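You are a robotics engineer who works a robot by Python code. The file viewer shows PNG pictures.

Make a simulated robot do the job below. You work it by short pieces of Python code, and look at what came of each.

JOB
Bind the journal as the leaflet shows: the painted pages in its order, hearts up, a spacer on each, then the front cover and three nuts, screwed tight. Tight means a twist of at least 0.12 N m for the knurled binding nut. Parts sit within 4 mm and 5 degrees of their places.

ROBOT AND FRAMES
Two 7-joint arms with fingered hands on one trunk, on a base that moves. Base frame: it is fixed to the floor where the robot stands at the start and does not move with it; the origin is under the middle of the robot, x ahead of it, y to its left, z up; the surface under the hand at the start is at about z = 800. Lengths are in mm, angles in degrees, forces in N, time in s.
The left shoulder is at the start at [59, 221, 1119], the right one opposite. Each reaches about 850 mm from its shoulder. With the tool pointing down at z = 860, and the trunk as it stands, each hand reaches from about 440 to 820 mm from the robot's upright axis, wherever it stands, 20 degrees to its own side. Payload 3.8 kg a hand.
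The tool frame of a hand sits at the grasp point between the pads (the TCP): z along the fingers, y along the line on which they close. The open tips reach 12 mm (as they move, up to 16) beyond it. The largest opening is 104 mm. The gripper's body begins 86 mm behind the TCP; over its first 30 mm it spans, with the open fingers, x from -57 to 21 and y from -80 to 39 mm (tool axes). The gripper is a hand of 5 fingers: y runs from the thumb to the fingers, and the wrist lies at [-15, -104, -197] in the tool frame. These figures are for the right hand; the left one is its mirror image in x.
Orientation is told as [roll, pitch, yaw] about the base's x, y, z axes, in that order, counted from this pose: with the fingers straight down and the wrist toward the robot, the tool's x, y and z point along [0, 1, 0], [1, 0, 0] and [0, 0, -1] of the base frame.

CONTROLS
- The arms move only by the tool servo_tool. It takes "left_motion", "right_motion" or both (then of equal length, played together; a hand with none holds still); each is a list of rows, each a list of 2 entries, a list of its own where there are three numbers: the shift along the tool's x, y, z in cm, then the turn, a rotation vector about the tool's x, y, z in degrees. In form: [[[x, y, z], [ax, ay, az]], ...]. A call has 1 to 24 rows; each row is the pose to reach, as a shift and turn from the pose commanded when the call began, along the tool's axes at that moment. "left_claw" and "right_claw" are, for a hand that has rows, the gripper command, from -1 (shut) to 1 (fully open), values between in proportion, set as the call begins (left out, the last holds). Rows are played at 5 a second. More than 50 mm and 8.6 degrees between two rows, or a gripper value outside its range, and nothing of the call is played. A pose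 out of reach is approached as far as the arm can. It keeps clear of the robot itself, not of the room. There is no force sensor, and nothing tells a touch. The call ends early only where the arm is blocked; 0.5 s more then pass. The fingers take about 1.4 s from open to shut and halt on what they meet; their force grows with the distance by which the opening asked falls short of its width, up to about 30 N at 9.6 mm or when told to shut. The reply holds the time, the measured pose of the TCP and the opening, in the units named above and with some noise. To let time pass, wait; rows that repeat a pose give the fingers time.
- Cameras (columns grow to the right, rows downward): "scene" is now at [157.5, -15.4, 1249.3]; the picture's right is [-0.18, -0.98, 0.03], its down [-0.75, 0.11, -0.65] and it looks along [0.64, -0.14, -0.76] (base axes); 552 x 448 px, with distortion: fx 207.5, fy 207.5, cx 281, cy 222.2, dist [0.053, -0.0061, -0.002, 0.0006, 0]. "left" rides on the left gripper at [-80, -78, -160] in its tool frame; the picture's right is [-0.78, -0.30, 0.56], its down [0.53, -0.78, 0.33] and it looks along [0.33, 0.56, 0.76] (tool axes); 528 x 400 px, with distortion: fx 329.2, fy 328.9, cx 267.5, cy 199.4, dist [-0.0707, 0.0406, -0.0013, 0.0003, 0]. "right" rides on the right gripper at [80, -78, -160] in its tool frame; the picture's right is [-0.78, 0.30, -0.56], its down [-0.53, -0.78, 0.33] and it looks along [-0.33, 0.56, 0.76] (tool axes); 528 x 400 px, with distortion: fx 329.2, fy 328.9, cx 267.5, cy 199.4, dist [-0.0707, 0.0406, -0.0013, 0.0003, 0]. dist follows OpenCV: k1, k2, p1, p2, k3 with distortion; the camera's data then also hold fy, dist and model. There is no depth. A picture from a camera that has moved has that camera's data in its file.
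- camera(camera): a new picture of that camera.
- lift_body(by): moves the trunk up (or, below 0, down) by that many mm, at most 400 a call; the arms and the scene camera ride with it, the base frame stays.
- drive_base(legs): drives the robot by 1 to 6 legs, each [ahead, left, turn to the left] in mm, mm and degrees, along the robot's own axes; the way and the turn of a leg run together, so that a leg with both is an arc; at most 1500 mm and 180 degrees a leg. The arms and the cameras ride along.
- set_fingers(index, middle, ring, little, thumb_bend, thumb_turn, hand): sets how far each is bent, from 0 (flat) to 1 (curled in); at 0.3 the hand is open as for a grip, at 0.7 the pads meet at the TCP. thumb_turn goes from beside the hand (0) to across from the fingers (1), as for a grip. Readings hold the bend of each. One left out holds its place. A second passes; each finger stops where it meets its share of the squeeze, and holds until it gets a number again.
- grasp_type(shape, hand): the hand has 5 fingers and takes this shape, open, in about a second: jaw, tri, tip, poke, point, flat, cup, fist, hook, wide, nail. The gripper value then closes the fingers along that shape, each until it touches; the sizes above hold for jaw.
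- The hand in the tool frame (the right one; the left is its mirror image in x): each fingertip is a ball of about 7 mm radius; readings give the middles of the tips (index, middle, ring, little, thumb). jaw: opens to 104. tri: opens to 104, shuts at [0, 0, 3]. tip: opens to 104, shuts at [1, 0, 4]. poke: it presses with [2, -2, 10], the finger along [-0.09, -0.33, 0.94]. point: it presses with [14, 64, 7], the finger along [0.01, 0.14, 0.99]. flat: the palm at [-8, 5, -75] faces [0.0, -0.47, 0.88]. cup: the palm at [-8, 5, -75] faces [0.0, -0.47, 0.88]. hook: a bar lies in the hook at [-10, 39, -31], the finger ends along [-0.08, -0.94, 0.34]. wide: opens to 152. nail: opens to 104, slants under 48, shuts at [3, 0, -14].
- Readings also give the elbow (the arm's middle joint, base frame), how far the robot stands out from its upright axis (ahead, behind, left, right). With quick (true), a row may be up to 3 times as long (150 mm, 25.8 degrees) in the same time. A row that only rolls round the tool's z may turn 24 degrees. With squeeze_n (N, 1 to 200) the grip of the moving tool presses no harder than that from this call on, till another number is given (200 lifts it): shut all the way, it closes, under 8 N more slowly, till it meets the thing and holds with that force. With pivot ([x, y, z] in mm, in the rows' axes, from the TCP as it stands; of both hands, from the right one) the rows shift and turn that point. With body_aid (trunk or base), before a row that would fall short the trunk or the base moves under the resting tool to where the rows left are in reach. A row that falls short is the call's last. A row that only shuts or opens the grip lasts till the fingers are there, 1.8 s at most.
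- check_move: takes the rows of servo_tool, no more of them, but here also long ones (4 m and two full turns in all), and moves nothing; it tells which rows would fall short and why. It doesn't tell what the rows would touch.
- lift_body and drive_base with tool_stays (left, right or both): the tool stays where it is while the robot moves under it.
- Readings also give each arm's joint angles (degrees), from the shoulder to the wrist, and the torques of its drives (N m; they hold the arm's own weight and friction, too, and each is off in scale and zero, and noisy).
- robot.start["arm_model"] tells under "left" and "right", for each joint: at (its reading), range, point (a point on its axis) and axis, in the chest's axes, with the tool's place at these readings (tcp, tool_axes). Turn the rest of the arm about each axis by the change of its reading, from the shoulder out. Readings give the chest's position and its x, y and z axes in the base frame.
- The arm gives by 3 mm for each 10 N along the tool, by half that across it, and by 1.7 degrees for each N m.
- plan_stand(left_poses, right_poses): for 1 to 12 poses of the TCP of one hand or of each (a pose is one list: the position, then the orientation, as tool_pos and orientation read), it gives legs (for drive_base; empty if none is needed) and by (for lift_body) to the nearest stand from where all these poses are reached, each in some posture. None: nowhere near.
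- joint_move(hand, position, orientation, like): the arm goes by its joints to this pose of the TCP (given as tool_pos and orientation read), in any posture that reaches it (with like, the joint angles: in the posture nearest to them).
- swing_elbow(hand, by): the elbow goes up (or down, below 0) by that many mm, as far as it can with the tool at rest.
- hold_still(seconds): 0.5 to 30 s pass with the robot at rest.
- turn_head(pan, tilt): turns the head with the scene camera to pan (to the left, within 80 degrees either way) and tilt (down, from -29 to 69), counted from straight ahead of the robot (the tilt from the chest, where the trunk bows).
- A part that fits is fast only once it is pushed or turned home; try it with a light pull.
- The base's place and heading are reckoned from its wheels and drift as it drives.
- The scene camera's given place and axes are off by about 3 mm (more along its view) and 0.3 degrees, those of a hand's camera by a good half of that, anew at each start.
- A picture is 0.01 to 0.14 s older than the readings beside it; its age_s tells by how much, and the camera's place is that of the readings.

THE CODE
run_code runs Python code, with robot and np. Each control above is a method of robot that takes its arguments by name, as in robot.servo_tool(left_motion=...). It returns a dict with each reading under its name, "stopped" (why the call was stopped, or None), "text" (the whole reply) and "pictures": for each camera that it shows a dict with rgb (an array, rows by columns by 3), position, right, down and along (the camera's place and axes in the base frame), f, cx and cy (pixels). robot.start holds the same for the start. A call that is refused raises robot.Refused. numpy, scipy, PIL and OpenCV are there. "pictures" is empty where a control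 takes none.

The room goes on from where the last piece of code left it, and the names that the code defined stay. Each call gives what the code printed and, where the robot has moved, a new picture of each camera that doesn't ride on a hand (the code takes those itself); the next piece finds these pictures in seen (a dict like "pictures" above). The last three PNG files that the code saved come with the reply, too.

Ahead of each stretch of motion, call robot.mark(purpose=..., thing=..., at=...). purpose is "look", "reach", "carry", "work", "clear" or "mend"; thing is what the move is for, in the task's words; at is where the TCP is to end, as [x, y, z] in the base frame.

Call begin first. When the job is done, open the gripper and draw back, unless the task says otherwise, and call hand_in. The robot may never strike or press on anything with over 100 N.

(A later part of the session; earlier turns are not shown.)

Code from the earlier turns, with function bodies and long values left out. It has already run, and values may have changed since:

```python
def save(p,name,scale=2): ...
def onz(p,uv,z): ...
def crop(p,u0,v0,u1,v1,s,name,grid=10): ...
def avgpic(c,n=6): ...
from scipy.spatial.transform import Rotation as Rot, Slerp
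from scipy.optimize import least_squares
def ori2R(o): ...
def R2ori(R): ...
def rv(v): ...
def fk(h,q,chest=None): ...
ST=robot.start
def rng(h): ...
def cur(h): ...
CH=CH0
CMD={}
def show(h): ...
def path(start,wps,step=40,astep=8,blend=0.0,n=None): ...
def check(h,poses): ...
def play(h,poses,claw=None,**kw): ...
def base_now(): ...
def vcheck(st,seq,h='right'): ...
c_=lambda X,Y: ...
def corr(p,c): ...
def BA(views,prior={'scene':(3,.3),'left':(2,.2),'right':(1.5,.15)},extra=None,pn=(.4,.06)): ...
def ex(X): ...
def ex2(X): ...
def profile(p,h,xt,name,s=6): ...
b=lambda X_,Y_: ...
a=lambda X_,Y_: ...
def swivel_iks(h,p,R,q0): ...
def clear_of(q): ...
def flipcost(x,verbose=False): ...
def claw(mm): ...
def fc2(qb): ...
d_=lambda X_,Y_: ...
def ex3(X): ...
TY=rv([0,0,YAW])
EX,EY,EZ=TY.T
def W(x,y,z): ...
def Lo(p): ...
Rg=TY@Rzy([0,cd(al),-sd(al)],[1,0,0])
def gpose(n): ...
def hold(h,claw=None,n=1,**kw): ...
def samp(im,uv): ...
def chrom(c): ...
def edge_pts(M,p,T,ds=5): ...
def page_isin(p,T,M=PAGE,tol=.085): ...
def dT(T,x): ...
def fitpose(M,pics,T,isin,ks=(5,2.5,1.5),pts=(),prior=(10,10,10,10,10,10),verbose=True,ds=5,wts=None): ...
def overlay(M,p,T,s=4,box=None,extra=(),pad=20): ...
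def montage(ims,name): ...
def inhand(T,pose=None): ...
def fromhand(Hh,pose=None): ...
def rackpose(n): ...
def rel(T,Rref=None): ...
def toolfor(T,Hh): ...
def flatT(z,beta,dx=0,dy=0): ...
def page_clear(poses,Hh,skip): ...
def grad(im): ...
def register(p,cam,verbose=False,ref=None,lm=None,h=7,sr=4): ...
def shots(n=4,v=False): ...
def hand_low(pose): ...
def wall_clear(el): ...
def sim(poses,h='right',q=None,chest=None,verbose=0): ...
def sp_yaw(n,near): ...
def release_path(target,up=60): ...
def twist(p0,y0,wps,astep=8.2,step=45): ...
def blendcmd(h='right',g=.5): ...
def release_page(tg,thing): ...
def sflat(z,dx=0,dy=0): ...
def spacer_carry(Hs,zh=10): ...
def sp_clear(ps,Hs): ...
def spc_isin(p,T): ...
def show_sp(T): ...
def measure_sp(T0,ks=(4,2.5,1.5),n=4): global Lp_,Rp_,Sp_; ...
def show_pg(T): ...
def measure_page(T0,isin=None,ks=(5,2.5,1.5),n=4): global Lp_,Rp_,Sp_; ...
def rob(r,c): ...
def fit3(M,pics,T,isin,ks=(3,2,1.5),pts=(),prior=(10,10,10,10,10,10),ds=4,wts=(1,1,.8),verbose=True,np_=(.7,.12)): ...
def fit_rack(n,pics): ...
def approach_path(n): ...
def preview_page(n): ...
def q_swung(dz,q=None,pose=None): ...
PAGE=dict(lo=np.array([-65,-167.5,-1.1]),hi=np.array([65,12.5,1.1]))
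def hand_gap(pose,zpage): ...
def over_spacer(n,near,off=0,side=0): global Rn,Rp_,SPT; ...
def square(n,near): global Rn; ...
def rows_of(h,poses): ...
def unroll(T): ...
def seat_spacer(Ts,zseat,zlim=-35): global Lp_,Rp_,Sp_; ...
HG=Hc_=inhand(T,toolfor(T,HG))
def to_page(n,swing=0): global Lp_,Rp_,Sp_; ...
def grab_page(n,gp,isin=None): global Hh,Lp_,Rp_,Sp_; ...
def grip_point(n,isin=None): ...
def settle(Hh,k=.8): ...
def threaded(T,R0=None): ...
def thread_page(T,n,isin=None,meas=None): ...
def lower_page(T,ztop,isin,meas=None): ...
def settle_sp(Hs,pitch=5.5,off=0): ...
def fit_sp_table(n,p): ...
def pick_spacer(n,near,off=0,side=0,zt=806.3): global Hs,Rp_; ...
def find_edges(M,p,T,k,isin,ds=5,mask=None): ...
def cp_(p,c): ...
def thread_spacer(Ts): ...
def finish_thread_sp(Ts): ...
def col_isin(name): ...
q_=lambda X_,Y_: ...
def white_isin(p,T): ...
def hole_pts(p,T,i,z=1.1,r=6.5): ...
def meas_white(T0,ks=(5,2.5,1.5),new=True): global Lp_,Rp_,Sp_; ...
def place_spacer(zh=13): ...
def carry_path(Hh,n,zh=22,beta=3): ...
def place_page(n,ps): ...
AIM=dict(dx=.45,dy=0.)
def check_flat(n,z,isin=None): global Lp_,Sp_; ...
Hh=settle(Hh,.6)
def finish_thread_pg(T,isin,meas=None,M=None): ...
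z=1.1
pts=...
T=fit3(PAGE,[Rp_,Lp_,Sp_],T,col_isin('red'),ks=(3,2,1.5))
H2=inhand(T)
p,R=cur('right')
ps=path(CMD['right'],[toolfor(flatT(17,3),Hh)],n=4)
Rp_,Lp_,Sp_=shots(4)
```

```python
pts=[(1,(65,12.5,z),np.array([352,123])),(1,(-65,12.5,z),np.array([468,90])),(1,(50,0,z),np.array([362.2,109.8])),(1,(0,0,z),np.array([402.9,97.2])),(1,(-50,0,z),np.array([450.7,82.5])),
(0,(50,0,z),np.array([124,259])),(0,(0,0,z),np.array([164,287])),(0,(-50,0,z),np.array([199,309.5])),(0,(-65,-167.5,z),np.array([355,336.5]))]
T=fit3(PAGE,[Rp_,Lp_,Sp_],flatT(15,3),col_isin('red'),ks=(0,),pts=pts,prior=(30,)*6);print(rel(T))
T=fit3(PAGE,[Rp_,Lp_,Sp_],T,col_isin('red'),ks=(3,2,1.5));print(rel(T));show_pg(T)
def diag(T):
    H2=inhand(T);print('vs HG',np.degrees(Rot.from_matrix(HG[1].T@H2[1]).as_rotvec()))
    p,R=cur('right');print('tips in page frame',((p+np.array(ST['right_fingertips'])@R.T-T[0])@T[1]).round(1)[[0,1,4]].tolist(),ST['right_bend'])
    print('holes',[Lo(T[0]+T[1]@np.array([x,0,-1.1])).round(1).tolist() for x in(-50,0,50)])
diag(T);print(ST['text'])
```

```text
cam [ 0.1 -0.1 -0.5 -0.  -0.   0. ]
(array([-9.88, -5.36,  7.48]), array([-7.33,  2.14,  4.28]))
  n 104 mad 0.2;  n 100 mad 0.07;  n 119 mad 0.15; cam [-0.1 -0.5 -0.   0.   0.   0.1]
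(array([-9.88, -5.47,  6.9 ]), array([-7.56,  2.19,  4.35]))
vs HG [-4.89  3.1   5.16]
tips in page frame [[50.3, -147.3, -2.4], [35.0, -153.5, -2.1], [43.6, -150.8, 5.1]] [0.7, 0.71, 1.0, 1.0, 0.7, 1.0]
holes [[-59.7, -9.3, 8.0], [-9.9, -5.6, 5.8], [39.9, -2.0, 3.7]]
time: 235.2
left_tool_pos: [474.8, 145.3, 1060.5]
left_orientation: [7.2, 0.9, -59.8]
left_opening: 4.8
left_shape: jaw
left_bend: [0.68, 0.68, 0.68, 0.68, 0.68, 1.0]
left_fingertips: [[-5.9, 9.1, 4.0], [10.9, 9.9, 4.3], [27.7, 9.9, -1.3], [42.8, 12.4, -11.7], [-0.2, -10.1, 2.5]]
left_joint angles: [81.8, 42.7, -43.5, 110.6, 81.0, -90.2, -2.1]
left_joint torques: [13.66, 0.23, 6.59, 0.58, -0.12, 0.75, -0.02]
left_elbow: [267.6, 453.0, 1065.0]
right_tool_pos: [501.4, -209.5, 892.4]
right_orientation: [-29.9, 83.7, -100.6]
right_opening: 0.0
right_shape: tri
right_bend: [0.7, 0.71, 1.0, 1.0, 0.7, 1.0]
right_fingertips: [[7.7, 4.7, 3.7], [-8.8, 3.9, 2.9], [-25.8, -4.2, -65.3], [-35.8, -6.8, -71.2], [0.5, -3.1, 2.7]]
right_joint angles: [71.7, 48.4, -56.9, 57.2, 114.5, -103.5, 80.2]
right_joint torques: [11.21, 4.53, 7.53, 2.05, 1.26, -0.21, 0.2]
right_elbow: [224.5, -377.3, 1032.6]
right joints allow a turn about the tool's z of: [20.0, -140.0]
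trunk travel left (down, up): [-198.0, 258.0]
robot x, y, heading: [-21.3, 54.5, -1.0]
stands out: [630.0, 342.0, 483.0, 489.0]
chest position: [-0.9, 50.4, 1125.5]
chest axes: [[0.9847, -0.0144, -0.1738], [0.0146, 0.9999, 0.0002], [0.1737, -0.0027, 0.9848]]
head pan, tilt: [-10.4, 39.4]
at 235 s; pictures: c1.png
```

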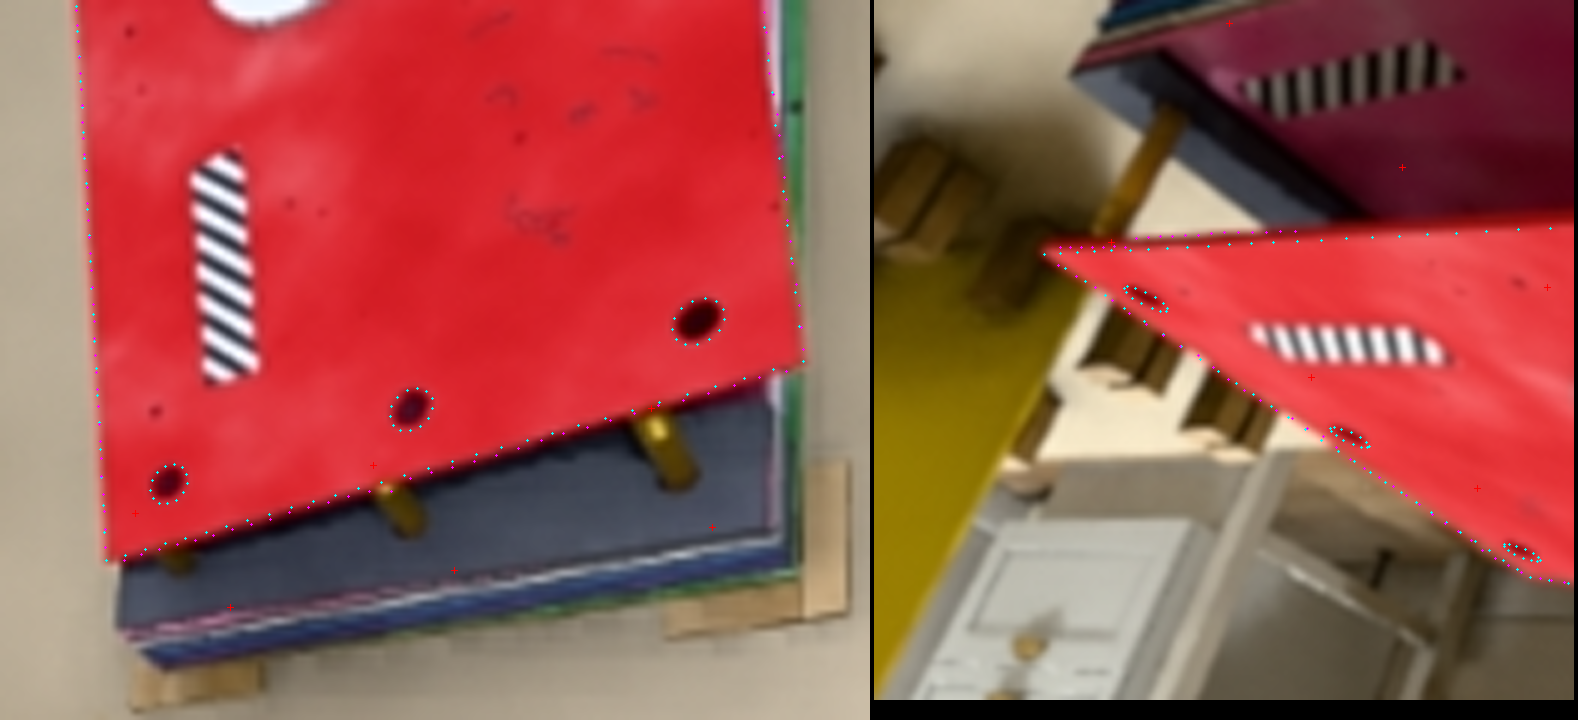

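```python
blendcmd();Hc=inhand(T,CMD['right']);ps=path(CMD['right'],[toolfor(flatT(9,4),Hc)],n=3)+[toolfor(flatT(6,4,**AIM),Hc)]
print(check('right',ps),[hand_gap(p_,-26).round(1) for p_ in ps]);sim(ps);play('right',ps)
T=measure_page(fromhand(Hc,CMD['right']),col_isin('red'),ks=(9,4,2,1.5));diag(T)
```

```text
every row is in reach [np.float64(20.8), np.float64(18.9), np.float64(17.0), np.float64(14.4)]
sim: wall 82 err 0.0 min|j6| 97.0 margin [100.  73.  91.  57.  46.  14.  91.] end [ 66.  52. -54.  62. 118. -97.  80.] [ 207. -389. 1023.]
  n 99 mad 0.19;  n 107 mad 0.09;  n 136 mad 0.16; cam [-0.  -1.  -0.3  0.1  0.   0.1]
page (array([5.29, 1.66, 6.17]), array([-3.4 , -3.86, -1.26]))
vs HG [-4.41 -0.73  3.85]
tips in page frame [[50.5, -145.9, -1.4], [34.8, -152.9, -2.3], [44.7, -150.0, 4.0]] [0.71, 0.71, 1.0, 1.0, 0.7, 1.0]
holes [[-44.5, 2.6, 1.7], [5.4, 1.6, 5.1], [55.2, 0.6, 8.5]]
at 236 s; pictures: scene, c1.png
```

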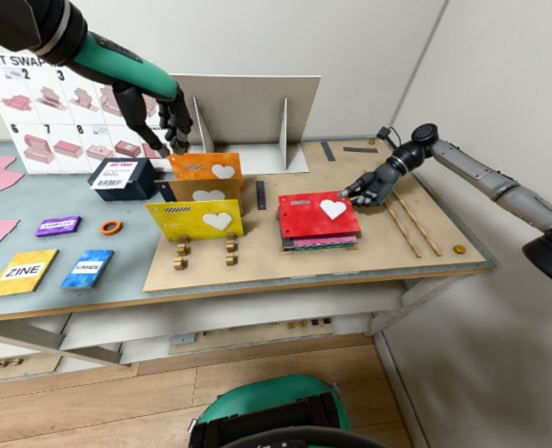

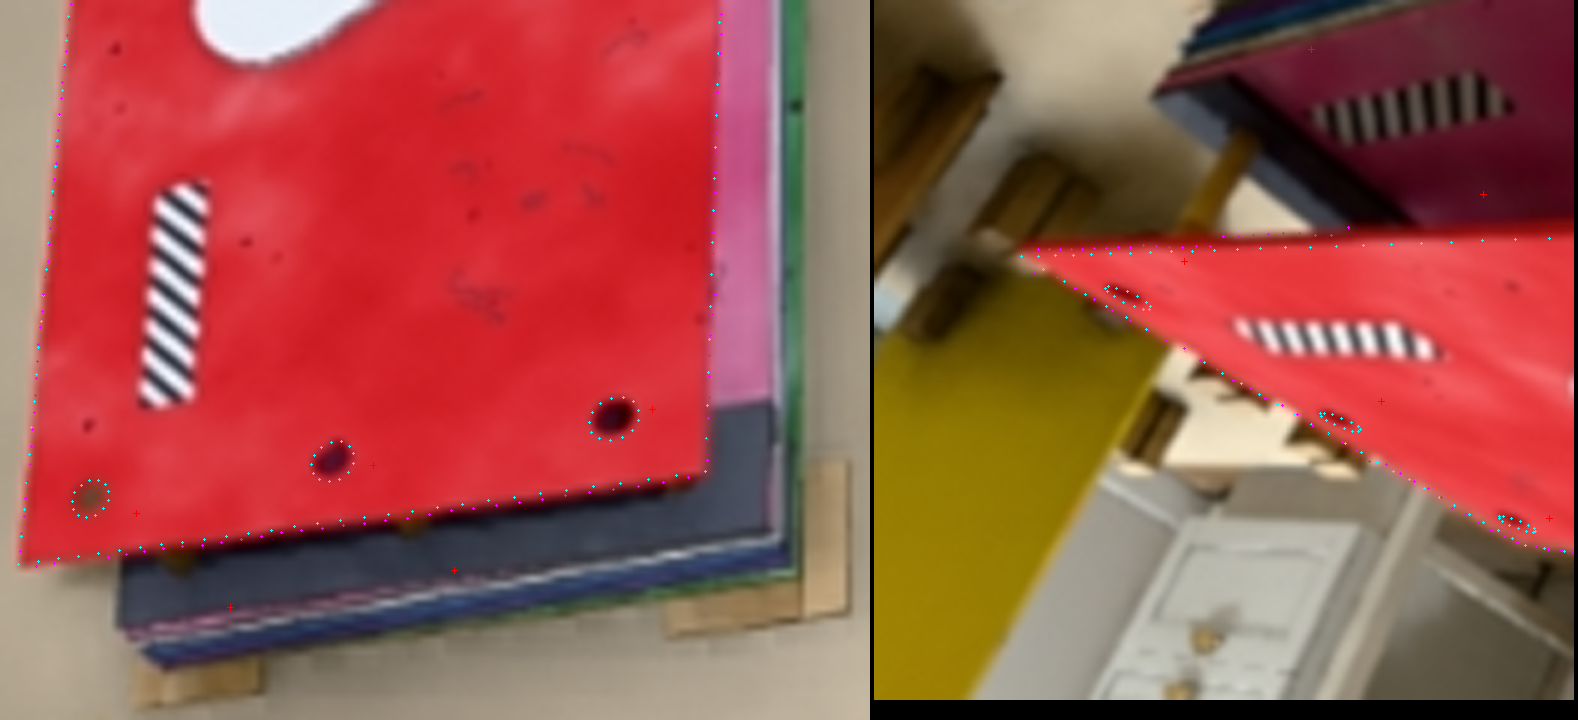

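```python
blendcmd();Hc=inhand(T,CMD['right']);Tt=(W(AIM['dx'],0,6.5),TY@rv([-3.5,-1,0]));ps=path(CMD['right'],[toolfor(Tt,Hc)],n=3)
print(check('right',ps));play('right',ps,claw=-1,squeeze_n=6)
T=measure_page(fromhand(Hc,CMD['right']),col_isin('red'),ks=(12,6,3,2,1.5));diag(T);print(ST['right_opening'],ST['time'])
```

```text
every row is in reach
  n 94 mad 0.2;  n 107 mad 0.08;  n 138 mad 0.16; cam [ 0.5 -0.3  0.   0.   0.   0. ]
page (array([4.15, 1.14, 5.07]), array([-3.52, -3.17, -1.48]))
vs HG [-4.4  -3.01  2.52]
tips in page frame [[50.0, -144.4, -3.4], [34.9, -152.3, -3.8], [44.6, -150.1, 5.1]] [0.71, 0.71, 1.0, 1.0, 0.7, 1.0]
holes [[-45.7, 2.3, 1.2], [4.2, 1.1, 4.0], [54.1, -0.1, 6.8]]
0.0 237.4
at 237 s; pictures: scene, c1.png
```

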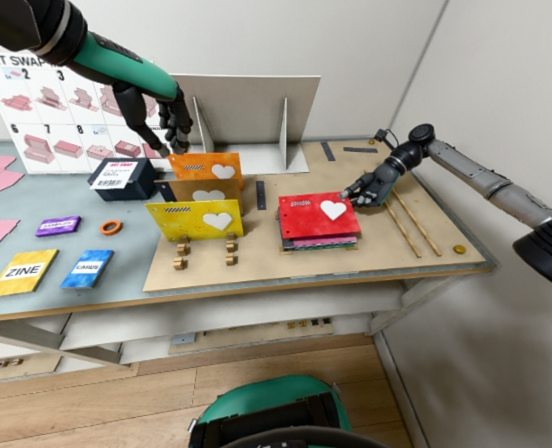

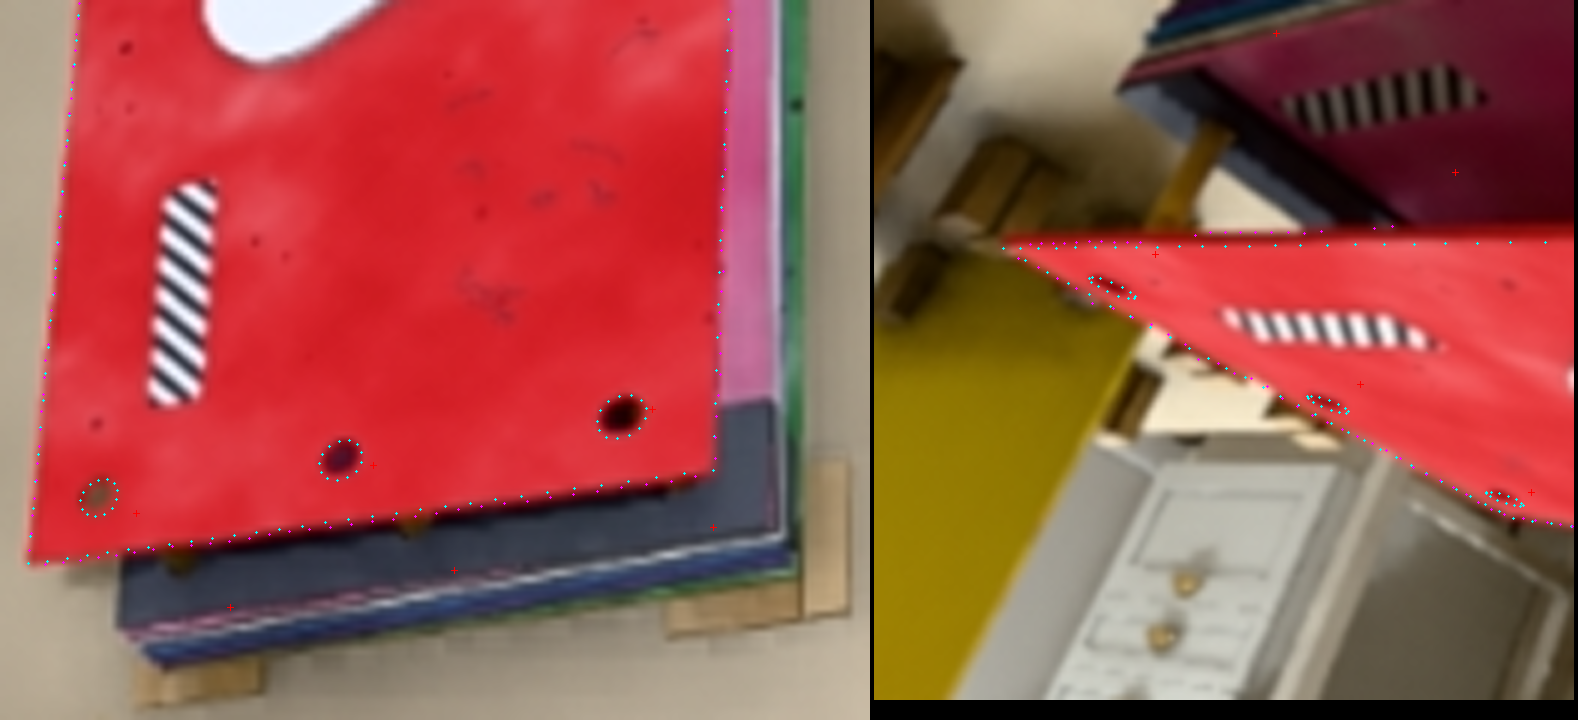

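```python
def about_grip(drot,dp=(0,0,0),n=3):
    p0,R_=CMD['right'];c=p0+R_@np.array([0,0,3.]);out=[]
    for f in np.linspace(0,1,n+1)[1:]:
        M=TY@rv(np.array(drot,float)*f)@TY.T;out.append((c+M@(p0-c)+TY@np.array(dp,float)*f,M@R_))
    return out
Hc=inhand(T,CMD['right']);ps=about_grip([1.2,2.5,2.0]);print(check('right',ps),rel(fromhand(Hc,ps[-1])));play('right',ps)
T=measure_page(fromhand(Hc,CMD['right']),col_isin('red'),ks=(12,6,3,2,1.5));diag(T)
```

```text
every row is in reach (array([-1.53, -0.13, 10.06]), array([-2.3 , -0.72,  0.56]))
  n 78 mad 0.16;  n 106 mad 0.07;  n 139 mad 0.16; cam [-0.2 -0.1 -0.  -0.  -0.   0.1]
page (array([ 0.95, -0.77, -5.48]), array([-7.57, -3.55, -0.37]))
vs HG [-9.71 -5.8   1.72]
tips in page frame [[50.6, -146.0, -1.9], [35.3, -152.6, -3.8], [45.1, -150.1, 5.0]] [0.71, 0.71, 1.0, 1.0, 0.7, 1.0]
holes [[-48.9, -0.8, -9.7], [1.0, -0.9, -6.6], [50.9, -1.0, -3.5]]
at 238 s; pictures: scene, c1.png
```

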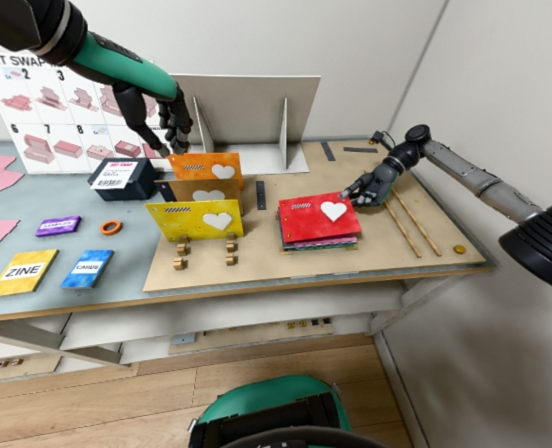

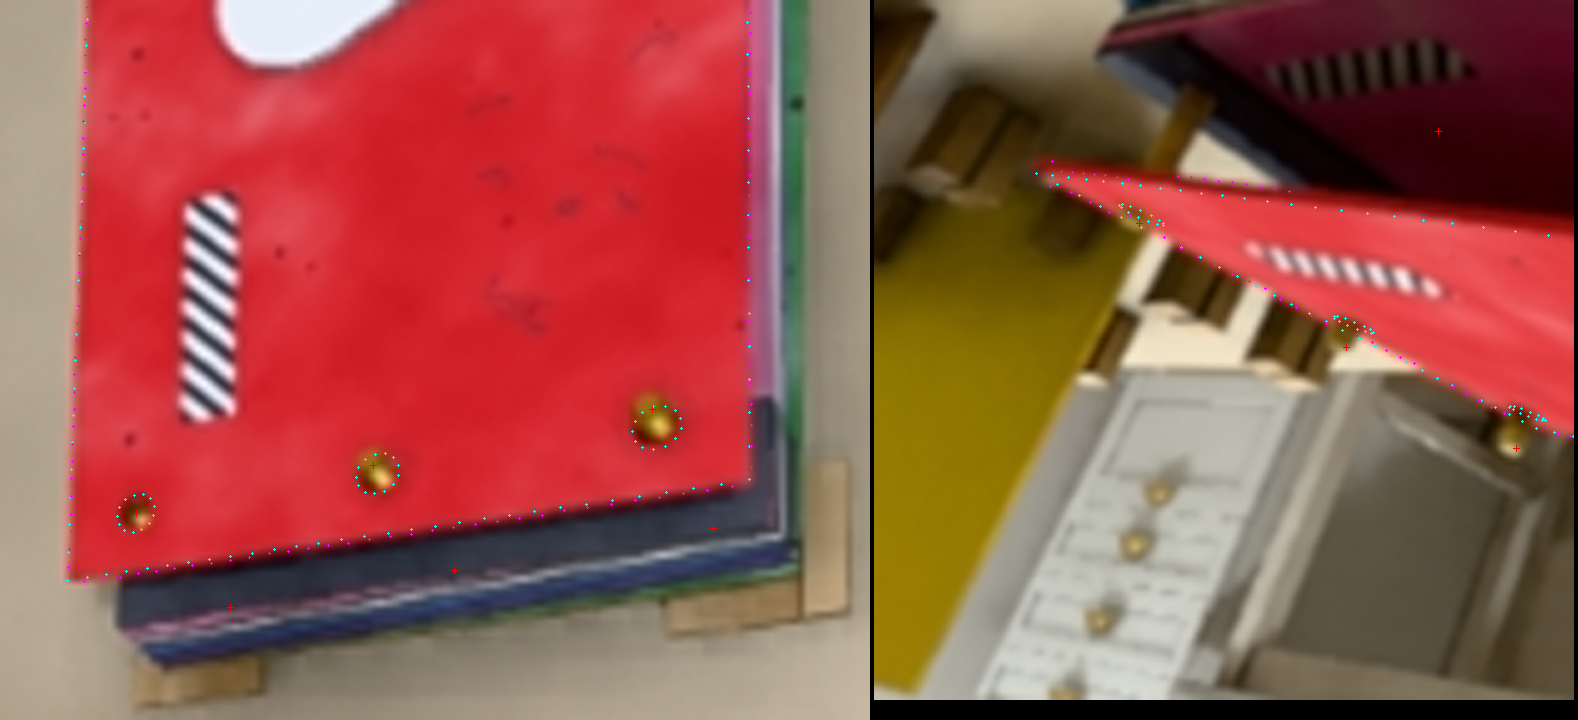

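```python
robot.mark(purpose='carry',thing='the red page',at=(CMD['right'][0]-EZ*9).tolist())
Hc=inhand(T,CMD['right']);ps=about_grip([-3,1.5,0],(-.3,1.5,-9));print(check('right',ps),rel(fromhand(Hc,ps[-1])),[hand_gap(p_,-27).round(1) for p_ in ps]);play('right',ps);show('right')
T=measure_page(fromhand(Hc,CMD['right']),col_isin('red'),ks=(12,6,3,2,1.5));diag(T)
```

```text
every row is in reach (array([ -0.03,  -0.63, -21.14]), array([-10.58,  -2.06,  -0.18])) [np.float64(9.3), np.float64(7.2), np.float64(5.2)]
right t 239.3 pos [499.6, -207.7, 874.5] ori [-73.7, 83.0, -145.8] open 0.0 q [70.0, 46.3, -56.8, 52.9, 115.9, -104.8, 80.6] elbow [231.1, -368.9, 1019.2]
  n 71 mad 0.14;  n 109 mad 0.06;  n 138 mad 0.19; cam [-0.5 -0.1 -0.3  0.  -0.1  0.1]
page (array([ -0.92,  -0.32, -18.32]), array([-10.3 ,  -1.98,  -0.2 ]))
vs HG [-9.39 -5.8   1.72]
tips in page frame [[51.4, -147.1, -4.5], [34.6, -154.6, -5.0], [45.4, -151.4, 2.7]] [0.71, 0.71, 1.0, 1.0, 0.7, 1.0]
holes [[-50.9, -0.5, -21.1], [-0.9, -0.5, -19.4], [49.1, -0.5, -17.7]]
at 239 s; pictures: scene, c1.png
```

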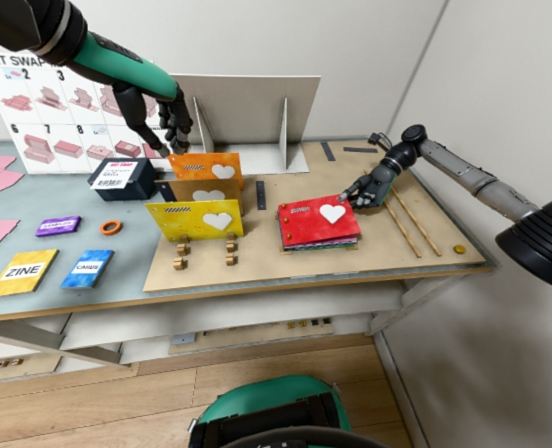

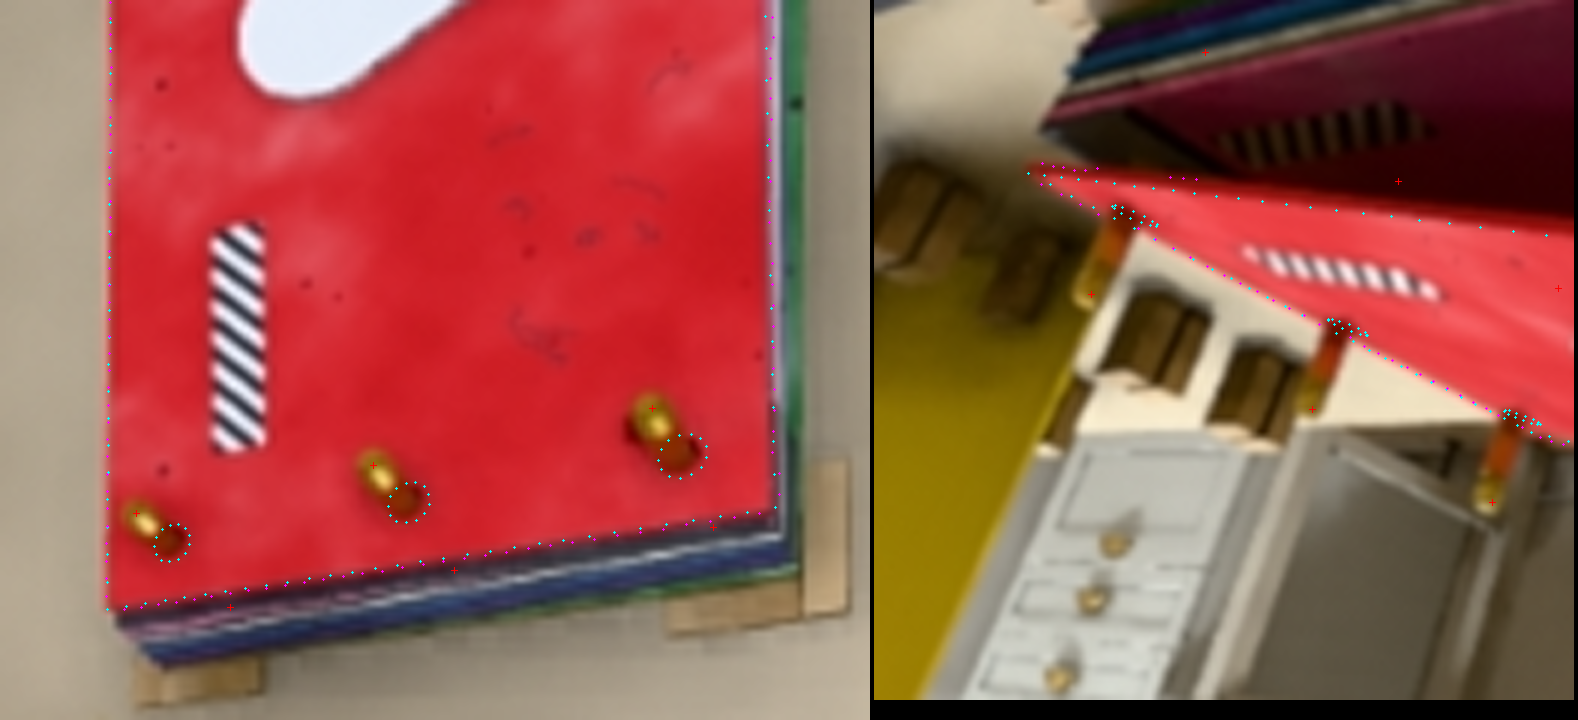

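```python
S=register(avgpic('scene',8),'scene')
crop(S,150,290,420,448,5,'c1.png',grid=20)
crop(S,300,125,500,275,6,'c2.png',grid=20)
for uv in [(460,249),(391,170),(372,141)]: print(onz(S,uv,818))
print(S['position'])
for z in (150,200,250,300,350):
    print(z,[ (onz(S,uv,z)[:2]-base_now()[:2]).round().tolist() for uv in [(203,412),(222,392),(260,380),(300,376),(325,383),(340,403),(347,425)]])
print(robot.start['text'])
```

```text
[ 338.44 -467.48  818.  ]
[ 668.84 -473.69  818.  ]
[ 865.14 -499.65  818.  ]
[ 136.48   36.72 1245.91]
150 [[190.0, 234.0], [233.0, 165.0], [240.0, 13.0], [222.0, -154.0], [182.0, -250.0], [114.0, -288.0], [53.0, -291.0]]
200 [[188.0, 222.0], [230.0, 157.0], [237.0, 11.0], [219.0, -148.0], [181.0, -240.0], [116.0, -276.0], [58.0, -278.0]]
250 [[187.0, 211.0], [226.0, 148.0], [233.0, 10.0], [216.0, -141.0], [180.0, -229.0], [118.0, -264.0], [63.0, -266.0]]
300 [[185.0, 200.0], [223.0, 140.0], [229.0, 8.0], [213.0, -135.0], [179.0, -218.0], [120.0, -251.0], [68.0, -253.0]]
350 [[184.0, 188.0], [219.0, 132.0], [225.0, 7.0], [210.0, -129.0], [178.0, -208.0], [122.0, -239.0], [73.0, -241.0]]
time: 0.0
left_tool_pos: [493.2, 349.0, 1134.9]
left_orientation: [0.0, 0.1, 0.1]
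left_opening: 103.8
left_shape: jaw
left_bend: [0.3, 0.3, 0.3, 0.3, 0.3, 0.97]
left_fingertips: [[-6.1, 57.9, 3.1], [11.2, 58.9, 3.3], [27.3, 60.1, 0.7], [42.4, 56.5, -19.3], [0.0, -58.8, 2.0]]
left_joint angles: [73.1, 58.8, -15.8, 106.9, 66.0, -110.1, 24.1]
left_joint torques: [11.26, 3.04, 5.69, 0.39, -0.26, 0.78, 0.01]
left_elbow: [215.3, 465.2, 1071.0]
right_tool_pos: [515.3, -86.7, 1064.9]
right_orientation: [-0.1, 0.0, 0.0]
right_opening: 103.8
right_shape: jaw
right_bend: [0.3, 0.3, 0.3, 0.3, 0.3, 0.97]
right_fingertips: [[5.8, 58.9, 2.5], [-11.2, 58.8, 3.5], [-28.4, 59.1, -0.3], [-43.7, 57.5, -19.0], [-0.4, -58.7, 2.4]]
right_joint angles: [95.5, 37.3, -60.5, 112.0, -119.4, 102.4, -117.2]
right_joint torques: [10.46, 0.95, 8.71, -0.33, -0.71, -0.33, 0.17]
right_elbow: [307.5, -380.1, 1116.4]
trunk travel left (down, up): [-200.0, 256.0]
robot x, y, heading: [-1.8, -0.7, -0.2]
stands out: [590.0, 316.0, 544.0, 451.0]
chest position: [20.9, -0.7, 1126.3]
chest axes: [[0.9851, 0.0, -0.1722], [0.0, 1.0, -0.0001], [0.1722, 0.0001, 0.9851]]
head pan, tilt: [-10.4, 39.4]
at 239 s; pictures: c1.png, c2.png
```

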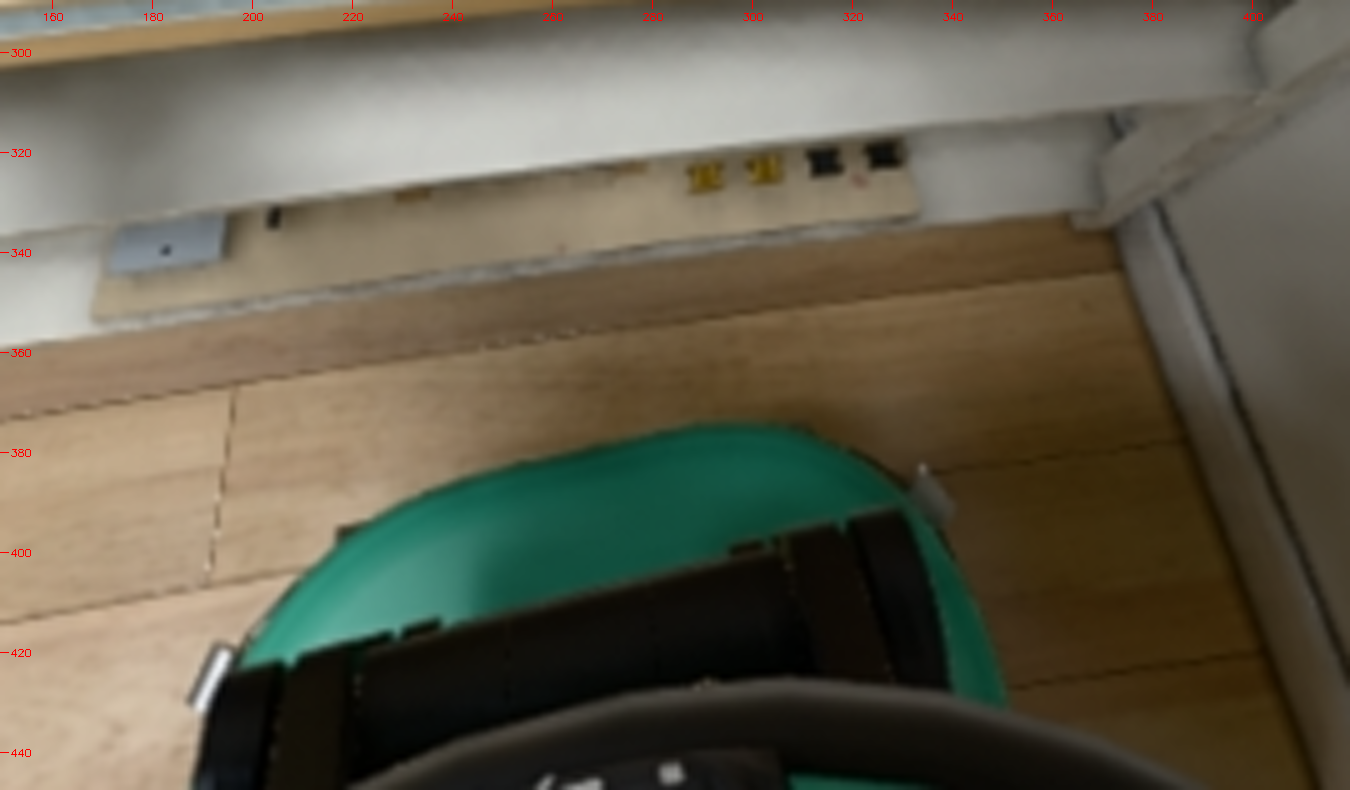

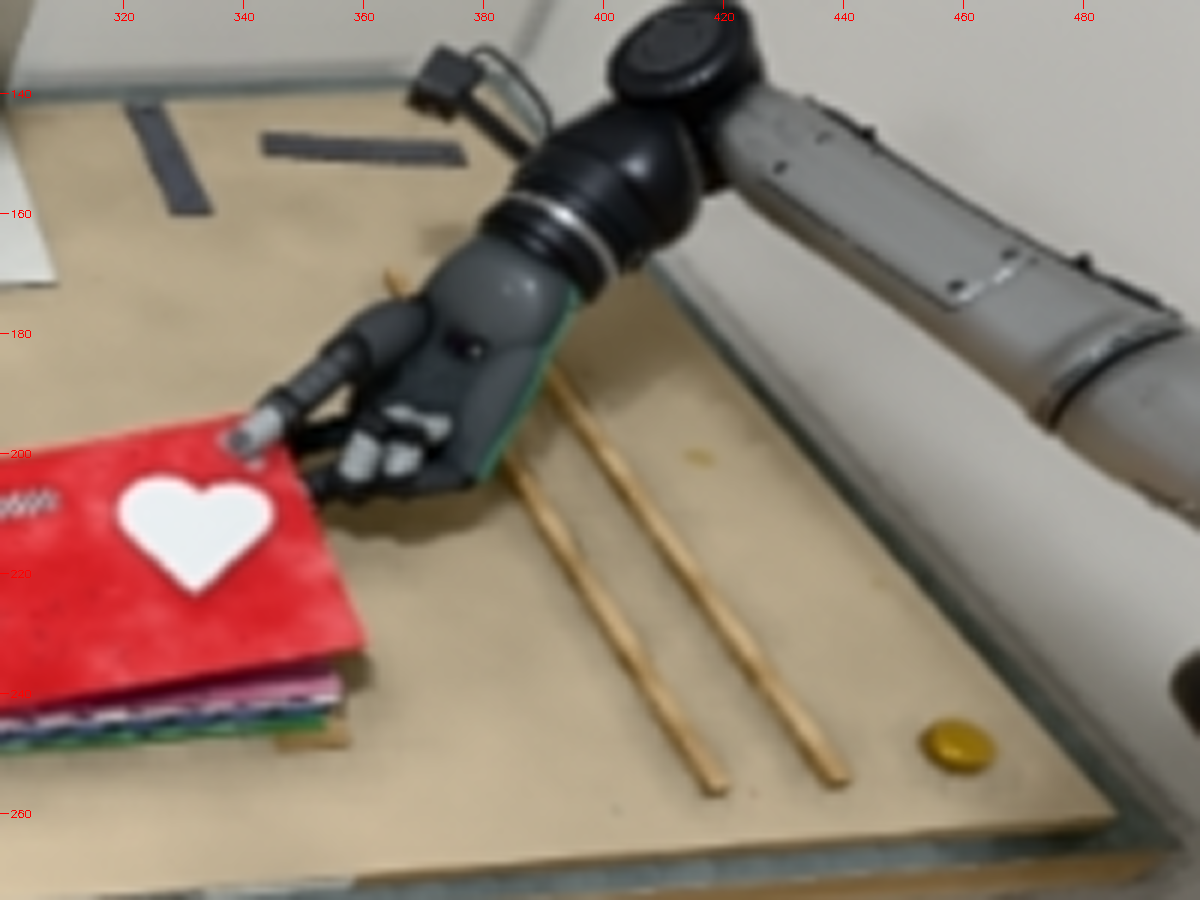

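```python
print('foot',onz(S,(364,335),0),onz(S,(372,335),0),'skirting',onz(S,(378,360),0),onz(S,(403,440),0))
for z in (100,150,200,250): print(z,onz(S,(200,352),z),onz(S,(340,334),z))
for z in (400,450,500): print(z,onz(S,(170,334),z),onz(S,(370,311),z))
print('top edge',onz(S,(100,302),800),onz(S,(280,282),800),onz(S,(494,265),800))
pp,RR,pts_,ax=fk('right',ST['right_joint angles']);print(pts_.round(),np.linalg.norm(pts_[3]-pts_[1]),np.linalg.norm(pts_[5]-pts_[3]),rng('right'))
poses=[[825,-295,808,0,0,86],[814,-424,808,0,0,-13],[668,-474,808,0,0,0],[865,-500,808,0,0,0]]
for q_ in poses: print(q_,robot.plan_stand(right_poses=[q_])['text'].split('\n')[0][:300])
print(robot.plan_stand(right_poses=poses)['text'][:600])
```

```text
foot [ 318.09 -502.44    0.  ] [ 311.01 -545.18    0.  ] skirting [ 203.29 -520.61    0.  ] [ -61.19 -483.56    0.  ]
100 [376.38 326.73 100.  ] [ 327.51 -342.96  100.  ]
150 [365.91 314.08 150.  ] [ 319.17 -326.4   150.  ]
200 [355.45 301.42 200.  ] [ 310.84 -309.83  200.  ]
250 [344.98 288.77 250.  ] [ 302.5  -293.26  250.  ]
400 [389.88 356.79 400.  ] [ 334.07 -391.38  400.  ]
450 [374.9  337.87 450.  ] [ 322.39 -366.08  450.  ]
500 [359.92 318.95 500.  ] [ 310.71 -340.77  500.  ]
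top edge [357.5  346.87 800.  ] [333.69 -16.08 800.  ] [ 293.58 -533.85  800.  ]
[[  36. -102. 1119.]
 [  35. -171. 1119.]
 [  87. -235. 1089.]
 [ 231. -368. 1023.]
 [ 335. -394. 1004.]
 [ 557. -392.  988.]
 [ 540. -352.  954.]] 293.5928361277298 329.35653823345353 [[ -66.  170.]
 [ -23.  147.]
 [-147.  147.]
 [   2.  144.]
 [-164.  164.]
 [-115.  115.]
 [-172.  172.]]
[825, -295, 808, 0, 0, 86] legs: None
[814, -424, 808, 0, 0, -13] legs: [[75.0, 0.0, 0.0], [0.0, 0.0, 30.0]]
[668, -474, 808, 0, 0, 0] legs: [[75.0, 0.0, 0.0], [0.0, 0.0, 15.0]]
[865, -500, 808, 0, 0, 0] legs: None
legs: None
by: None
at 239 s; pictures: scene
```

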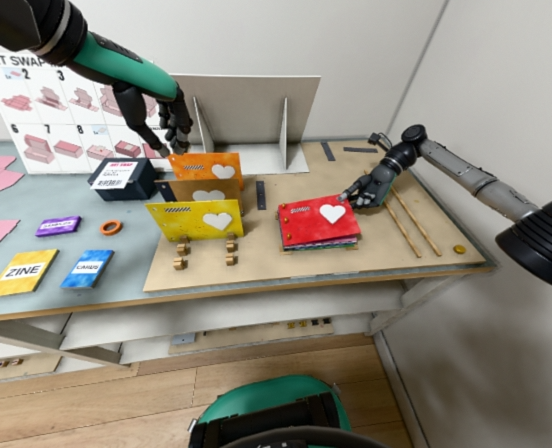

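```python
def stand_chest(st,ch=None):
    b=base_now();ch=ch or CH;M=rv([0,0,st[2]-b[2]])
    return M@(ch[0]-np.r_[b[:2],0])+np.array([st[0],st[1],0]),M@ch[1]
FOOT=np.array([[235,0],[235,70],[222,-145],[185,-232],[150,-275],[118,-270],[235,-70],[222,145],[185,232],[150,275],[0,-275],[0,275],[-150,-275],[-250,-230],[-342,-100],[-342,100]],float)
def base_clear(st):
    Q=FOOT@rv([0,0,st[2]])[:2,:2].T+np.array(st[:2])
    return (335+.075*Q[:,1]-Q[:,0]).min().round(),(Q[:,1]-(-490-.13*Q[:,0])).min().round()
for st in [(54,54,29),(54,54,14),(75,10,-4),(50,-40,28),(60,0,10)]: print(st,base_clear(st),fk('right',ST['right_joint angles'],stand_chest(st))[2][1].round())
for st in [(54,54,29),(75,10,-4),(60,0,10),(50,-40,20)]:
    print(st)
    for nm,ps_ in [('H',([814,-424,806],ori2R([0,0,-13]))),('G',([825,-295,806],ori2R([0,0,86]))),('n3',([865,-500,810],ori2R([0,0,-25])))]:
        print('  ',nm,vcheck(st,[ps_]))
```

```text
(54, 54, 29) (np.float64(2.0), np.float64(215.0)) [ 216. -113. 1119.]
(54, 54, 14) (np.float64(28.0), np.float64(238.0)) [ 167. -149. 1119.]
(75, 10, -4) (np.float64(25.0), np.float64(224.0)) [ 119. -218. 1119.]
(50, -40, 28) (np.float64(1.0), np.float64(121.0)) [ 209. -210. 1119.]
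(60, 0, 10) (np.float64(23.0), np.float64(188.0)) [ 158. -211. 1119.]
(54, 54, 29)
   H every row is in reach
   G right hand would fall short: row 1 (row 1: the arm is stretched; short by 233.0 mm and 79.0 degrees; no clear posture reaches the last pose from here; it does with the base 0.0 mm ahead and -100.0 to the left and the trunk moved by -150.0; with body_aid the ro
   n3 right hand would fall short: row 1 (row 1: the arm is stretched; short by 129.0 mm and 18.0 degrees; no clear posture reaches the last pose from here; it does with the base 0.0 mm ahead and -100.0 to the left; with body_aid the robot looks for a place from whi
(75, 10, -4)
   H right hand would fall short: row 1 (row 1: the arm is stretched; short by 183.0 mm and 69.0 degrees; the last pose is in reach with the trunk moved by -150.0 mm; with body_aid the robot looks for a place from which the rows are in reach)
   G right hand would fall short: row 1 (row 1: the arm is stretched; short by 221.0 mm and 148.0 degrees; no clear posture reaches the last pose from here; it does with the base 100.0 mm ahead and 0.0 to the left and the trunk moved by -150.0; with body_aid the ro
   n3 right hand would fall short: row 1 (row 1: the arm is stretched; short by 293.0 mm and 81.0 degrees; no clear posture reaches the last pose from here; it does with the base 100.0 mm ahead and 0.0 to the left and the trunk moved by -150.0; with body_aid the rob
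(60, 0, 10)
   H every row is in reach
   G right hand would fall short: row 1 (row 1: the arm is stretched; short by 217.0 mm and 135.0 degrees; no clear posture reaches the last pose from here; it does with the base 100.0 mm ahead and 0.0 to the left and the trunk moved by -150.0; with body_aid the ro
   n3 right hand would fall short: row 1 (row 1: the arm is stretched; short by 297.0 mm and 67.0 degrees; the last pose is in reach with the trunk moved by -100.0 mm; with body_aid the robot looks for a place from which the rows are in reach)
(50, -40, 20)
   H every row is in reach
   G right hand would fall short: row 1 (row 1: the arm is stretched; short by 228.0 mm and 122.0 degrees; the last pose is in reach with the trunk moved by -150.0 mm; with body_aid the robot looks for a place from which the rows are in reach)
   n3 right hand would fall short: row 1 (row 1: the arm is stretched; short by 71.0 mm and 13.0 degrees; the last pose is in reach with the trunk moved by -50.0 mm; with body_aid the robot looks for a place from which the rows are in reach)
at 239 s; pictures: scene
```

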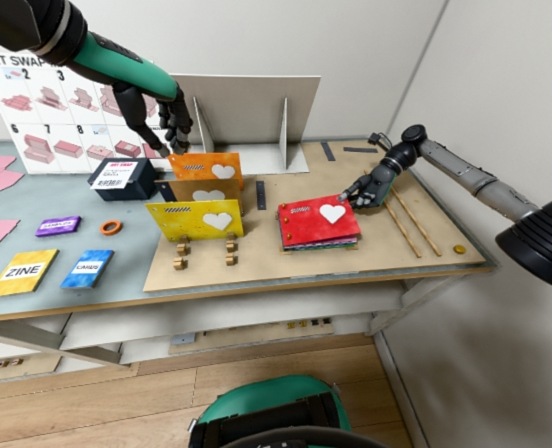

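```python
def simq(poses,q,chest=None,h='right'):
    q=np.array(q,float);lo,hi=rng(h).T;Q=[];E=[];err=0;Wr=[]
    for p,R in poses:
        for it in range(12):
            pp,RR,pts,ax=fk(h,q,chest)
            e=np.r_[p-pp,Rot.from_matrix(R@RR.T).as_rotvec()*200]
            J=np.vstack([np.cross(ax,pp-pts).T,ax.T*200])
            m=np.minimum(q-lo,hi-q);w=np.clip(m/15,.03,1)
            Jw=J*w;dq=w*(Jw.T@np.linalg.solve(Jw@Jw.T+25*np.eye(6),e));dq*=min(1,.15/(np.abs(dq).max()+1e-9))
            q=np.clip(q+np.degrees(dq),lo,hi)
            if np.abs(e).max()<.05: break
        pp,RR,pts,ax=fk(h,q,chest);err=max(err,np.linalg.norm(p-pp));Q.append(q.copy());E.append(pts[3])
    Q=np.array(Q);E=np.array(E)
    tb=min(np.hypot(max(0,335+.075*e[1]-e[0]),max(0,e[2]-812))-71 for e in E)
    return Q,E,'wall %d table %d err %.1f min|j6| %d margin %s maxdq %d'%(min(wall_clear(e) for e in E),tb,err,np.abs(Q[:,5]).min(),np.minimum(Q-lo,hi-Q).min(0).round().astype(int).tolist(),np.abs(np.diff(Q,axis=0)).max() if len(Q)>1 else 0)
def q_at(pose,ez,chest,q0):
    lo,hi=rng('right').T;p,R=pose
    def f(x):
        pp,RR,pt,ax=fk('right',x,chest);return np.r_[pp-p,np.degrees(Rot.from_matrix(R.T@RR).as_rotvec())*3,(pt[3][2]-ez)*.3]
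    s=least_squares(f,np.clip(q0,lo+.1,hi-.1),bounds=(lo,hi));return s.x,np.linalg.norm(s.fun[:6])
P_SP=(W(-1,2,30),ori2R([0,0,86]));Q_SP=np.array([70.2,44.0,-55.6,98.0,96.8,-78.5,-39.4])
def page_seq(n,zend=-10):
    sv=CMD['right'];CMD['right']=P_SP;ps=approach_path(n);g=gpose(n);ps+=[(g,Rg),(g+EZ*30,Rg)];CMD['right']=ps[-1]
    p2=carry_path(HG,n);p2.append(toolfor(flatT(zend,9),HG));CMD['right']=p2[-1];p3=release_path((np.array([650,-250,900.]),ori2R([0,0,0])))[:5];CMD['right']=sv;return ps,p2,p3
for st in [(60,0,10),(58,25,14),(50,54,18)]:
    ch=stand_chest(st);print(st,base_clear(st),fk('right',Q_SP,ch)[2][1].round())
    for n in ['orange','cover','yellow']:
        a_,b_,c_=page_seq(n)
        for ez in (900,940,980,1020):
            q0,e=q_at(P_SP,ez,ch,Q_SP);print('  ',n,ez,round(e,1),simq(a_+b_+c_,q0,ch)[2])
```

```text
(60, 0, 10) (np.float64(23.0), np.float64(188.0)) [ 158. -211. 1119.]
   orange 900 0.0 wall 40 table -10 err 0.0 min|j6| 60 margin [81, 25, 124, 17, 65, 2, 69] maxdq 6
   orange 940 0.0 wall 33 table -14 err 0.0 min|j6| 51 margin [80, 39, 128, 17, 61, 4, 69] maxdq 7
   orange 980 0.0 wall -4 table 2 err 0.0 min|j6| 43 margin [74, 53, 119, 17, 46, 14, 74] maxdq 9
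   orange 1020 0.0 wall -19 table 42 err 0.0 min|j6| 19 margin [38, 35, 106, 17, 13, 41, 86] maxdq 18
   cover 900 0.0 wall 40 table 8 err 0.0 min|j6| 61 margin [69, 21, 117, 2, 64, 2, 69] maxdq 8
   cover 940 0.0 wall 30 table 39 err 0.0 min|j6| 54 margin [63, 37, 118, 2, 60, 5, 70] maxdq 10
   cover 980 0.0 wall -18 table 20 err 0.0 min|j6| 41 margin [50, 52, 113, 2, 38, 17, 76] maxdq 19
   cover 1020 0.0 wall -28 table 34 err 0.0 min|j6| 24 margin [18, 46, 95, 2, 24, 34, 70] maxdq 29
   yellow 900 0.0 wall 41 table 11 err 33.0 min|j6| 60 margin [53, 15, 114, 0, 65, 2, 69] maxdq 10
   yellow 940 0.0 wall 35 table 47 err 35.6 min|j6| 55 margin [57, 30, 115, 0, 63, 4, 69] maxdq 12
   yellow 980 0.0 wall -7 table 80 err 38.8 min|j6| 38 margin [49, 45, 111, 0, 46, 14, 74] maxdq 13
   yellow 1020 0.0 wall -31 table 42 err 43.2 min|j6| 18 margin [10, 48, 87, 0, 25, 33, 66] maxdq 27
(58, 25, 14) (np.float64(22.0), np.float64(209.0)) [ 171. -178. 1119.]
   orange 900 0.0 wall 57 table -11 err 0.0 min|j6| 62 margin [71, 27, 115, 14, 61, 2, 73] maxdq 6
   orange 940 0.0 wall 51 table -13 err 0.0 min|j6| 53 margin [69, 41, 117, 14, 59, 4, 73] maxdq 7
   orange 980 0.0 wall 31 table 0 err 0.0 min|j6| 45 margin [61, 53, 115, 14, 50, 13, 76] maxdq 9
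   orange 1020 0.0 wall 15 table 29 err 0.0 min|j6| 32 margin [41, 58, 107, 14, 36, 26, 83] maxdq 13
   cover 900 0.0 wall 56 table 14 err 0.0 min|j6| 63 margin [65, 22, 106, 1, 61, 2, 73] maxdq 9
   cover 940 0.0 wall 48 table 41 err 0.0 min|j6| 56 margin [60, 36, 106, 1, 58, 5, 74] maxdq 10
   cover 980 0.0 wall 23 table 43 err 0.0 min|j6| 49 margin [50, 48, 103, 1, 45, 18, 79] maxdq 11
   cover 1020 0.0 wall 9 table 36 err 0.0 min|j6| 28 margin [27, 58, 93, 1, 33, 27, 85] maxdq 15
   yellow 900 0.0 wall 58 table 17 err 50.4 min|j6| 62 margin [49, 11, 102, 0, 62, 2, 73] maxdq 11
   yellow 940 0.0 wall 52 table 48 err 54.2 min|j6| 56 margin [49, 25, 103, 0, 60, 4, 73] maxdq 13
   yellow 980 0.0 wall 28 table 89 err 57.4 min|j6| 48 margin [48, 38, 100, 0, 48, 14, 77] maxdq 14
   yellow 1020 0.0 wall 8 table 90 err 60.6 min|j6| 33 margin [26, 52, 91, 0, 32, 27, 85] maxdq 15
(50, 54, 18) (np.float64(28.0), np.float64(233.0)) [ 177. -141. 1119.]
   orange 900 0.0 wall 81 table -8 err 0.0 min|j6| 64 margin [59, 30, 105, 13, 58, 2, 78] maxdq 6
   orange 940 0.0 wall 77 table -6 err 0.0 min|j6| 54 margin [57, 44, 105, 13, 56, 4, 79] maxdq 8
   orange 980 0.0 wall 65 table 7 err 0.0 min|j6| 45 margin [49, 57, 102, 13, 51, 9, 81] maxdq 10
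   orange 1020 0.0 wall 55 table 34 err 0.0 min|j6| 36 margin [36, 68, 97, 13, 43, 16, 84] maxdq 12
   cover 900 0.0 wall 80 table 24 err 0.0 min|j6| 66 margin [59, 21, 95, 1, 58, 2, 78] maxdq 9
   cover 940 0.0 wall 74 table 49 err 0.0 min|j6| 57 margin [55, 35, 95, 1, 55, 5, 79] maxdq 9
   cover 980 0.0 wall 62 table 67 err 0.0 min|j6| 51 margin [45, 45, 92, 1, 48, 11, 82] maxdq 10
   cover 1020 0.0 wall 53 table 61 err 0.0 min|j6| 45 margin [33, 54, 89, 1, 42, 17, 85] maxdq 12
   yellow 900 0.0 wall 82 table 28 err 57.0 min|j6| 67 margin [48, 8, 90, 0, 58, 2, 78] maxdq 12
   yellow 940 0.0 wall 76 table 55 err 61.1 min|j6| 57 margin [45, 23, 92, 0, 56, 4, 79] maxdq 13
   yellow 980 0.0 wall 60 table 81 err 64.6 min|j6| 50 margin [41, 35, 89, 0, 47, 12, 82] maxdq 15
   yellow 1020 0.0 wall 49 table 104 err 67.3 min|j6| 42 margin [25, 45, 84, 0, 38, 19, 86] maxdq 17
at 239 s; pictures: none, as the robot has not moved
```

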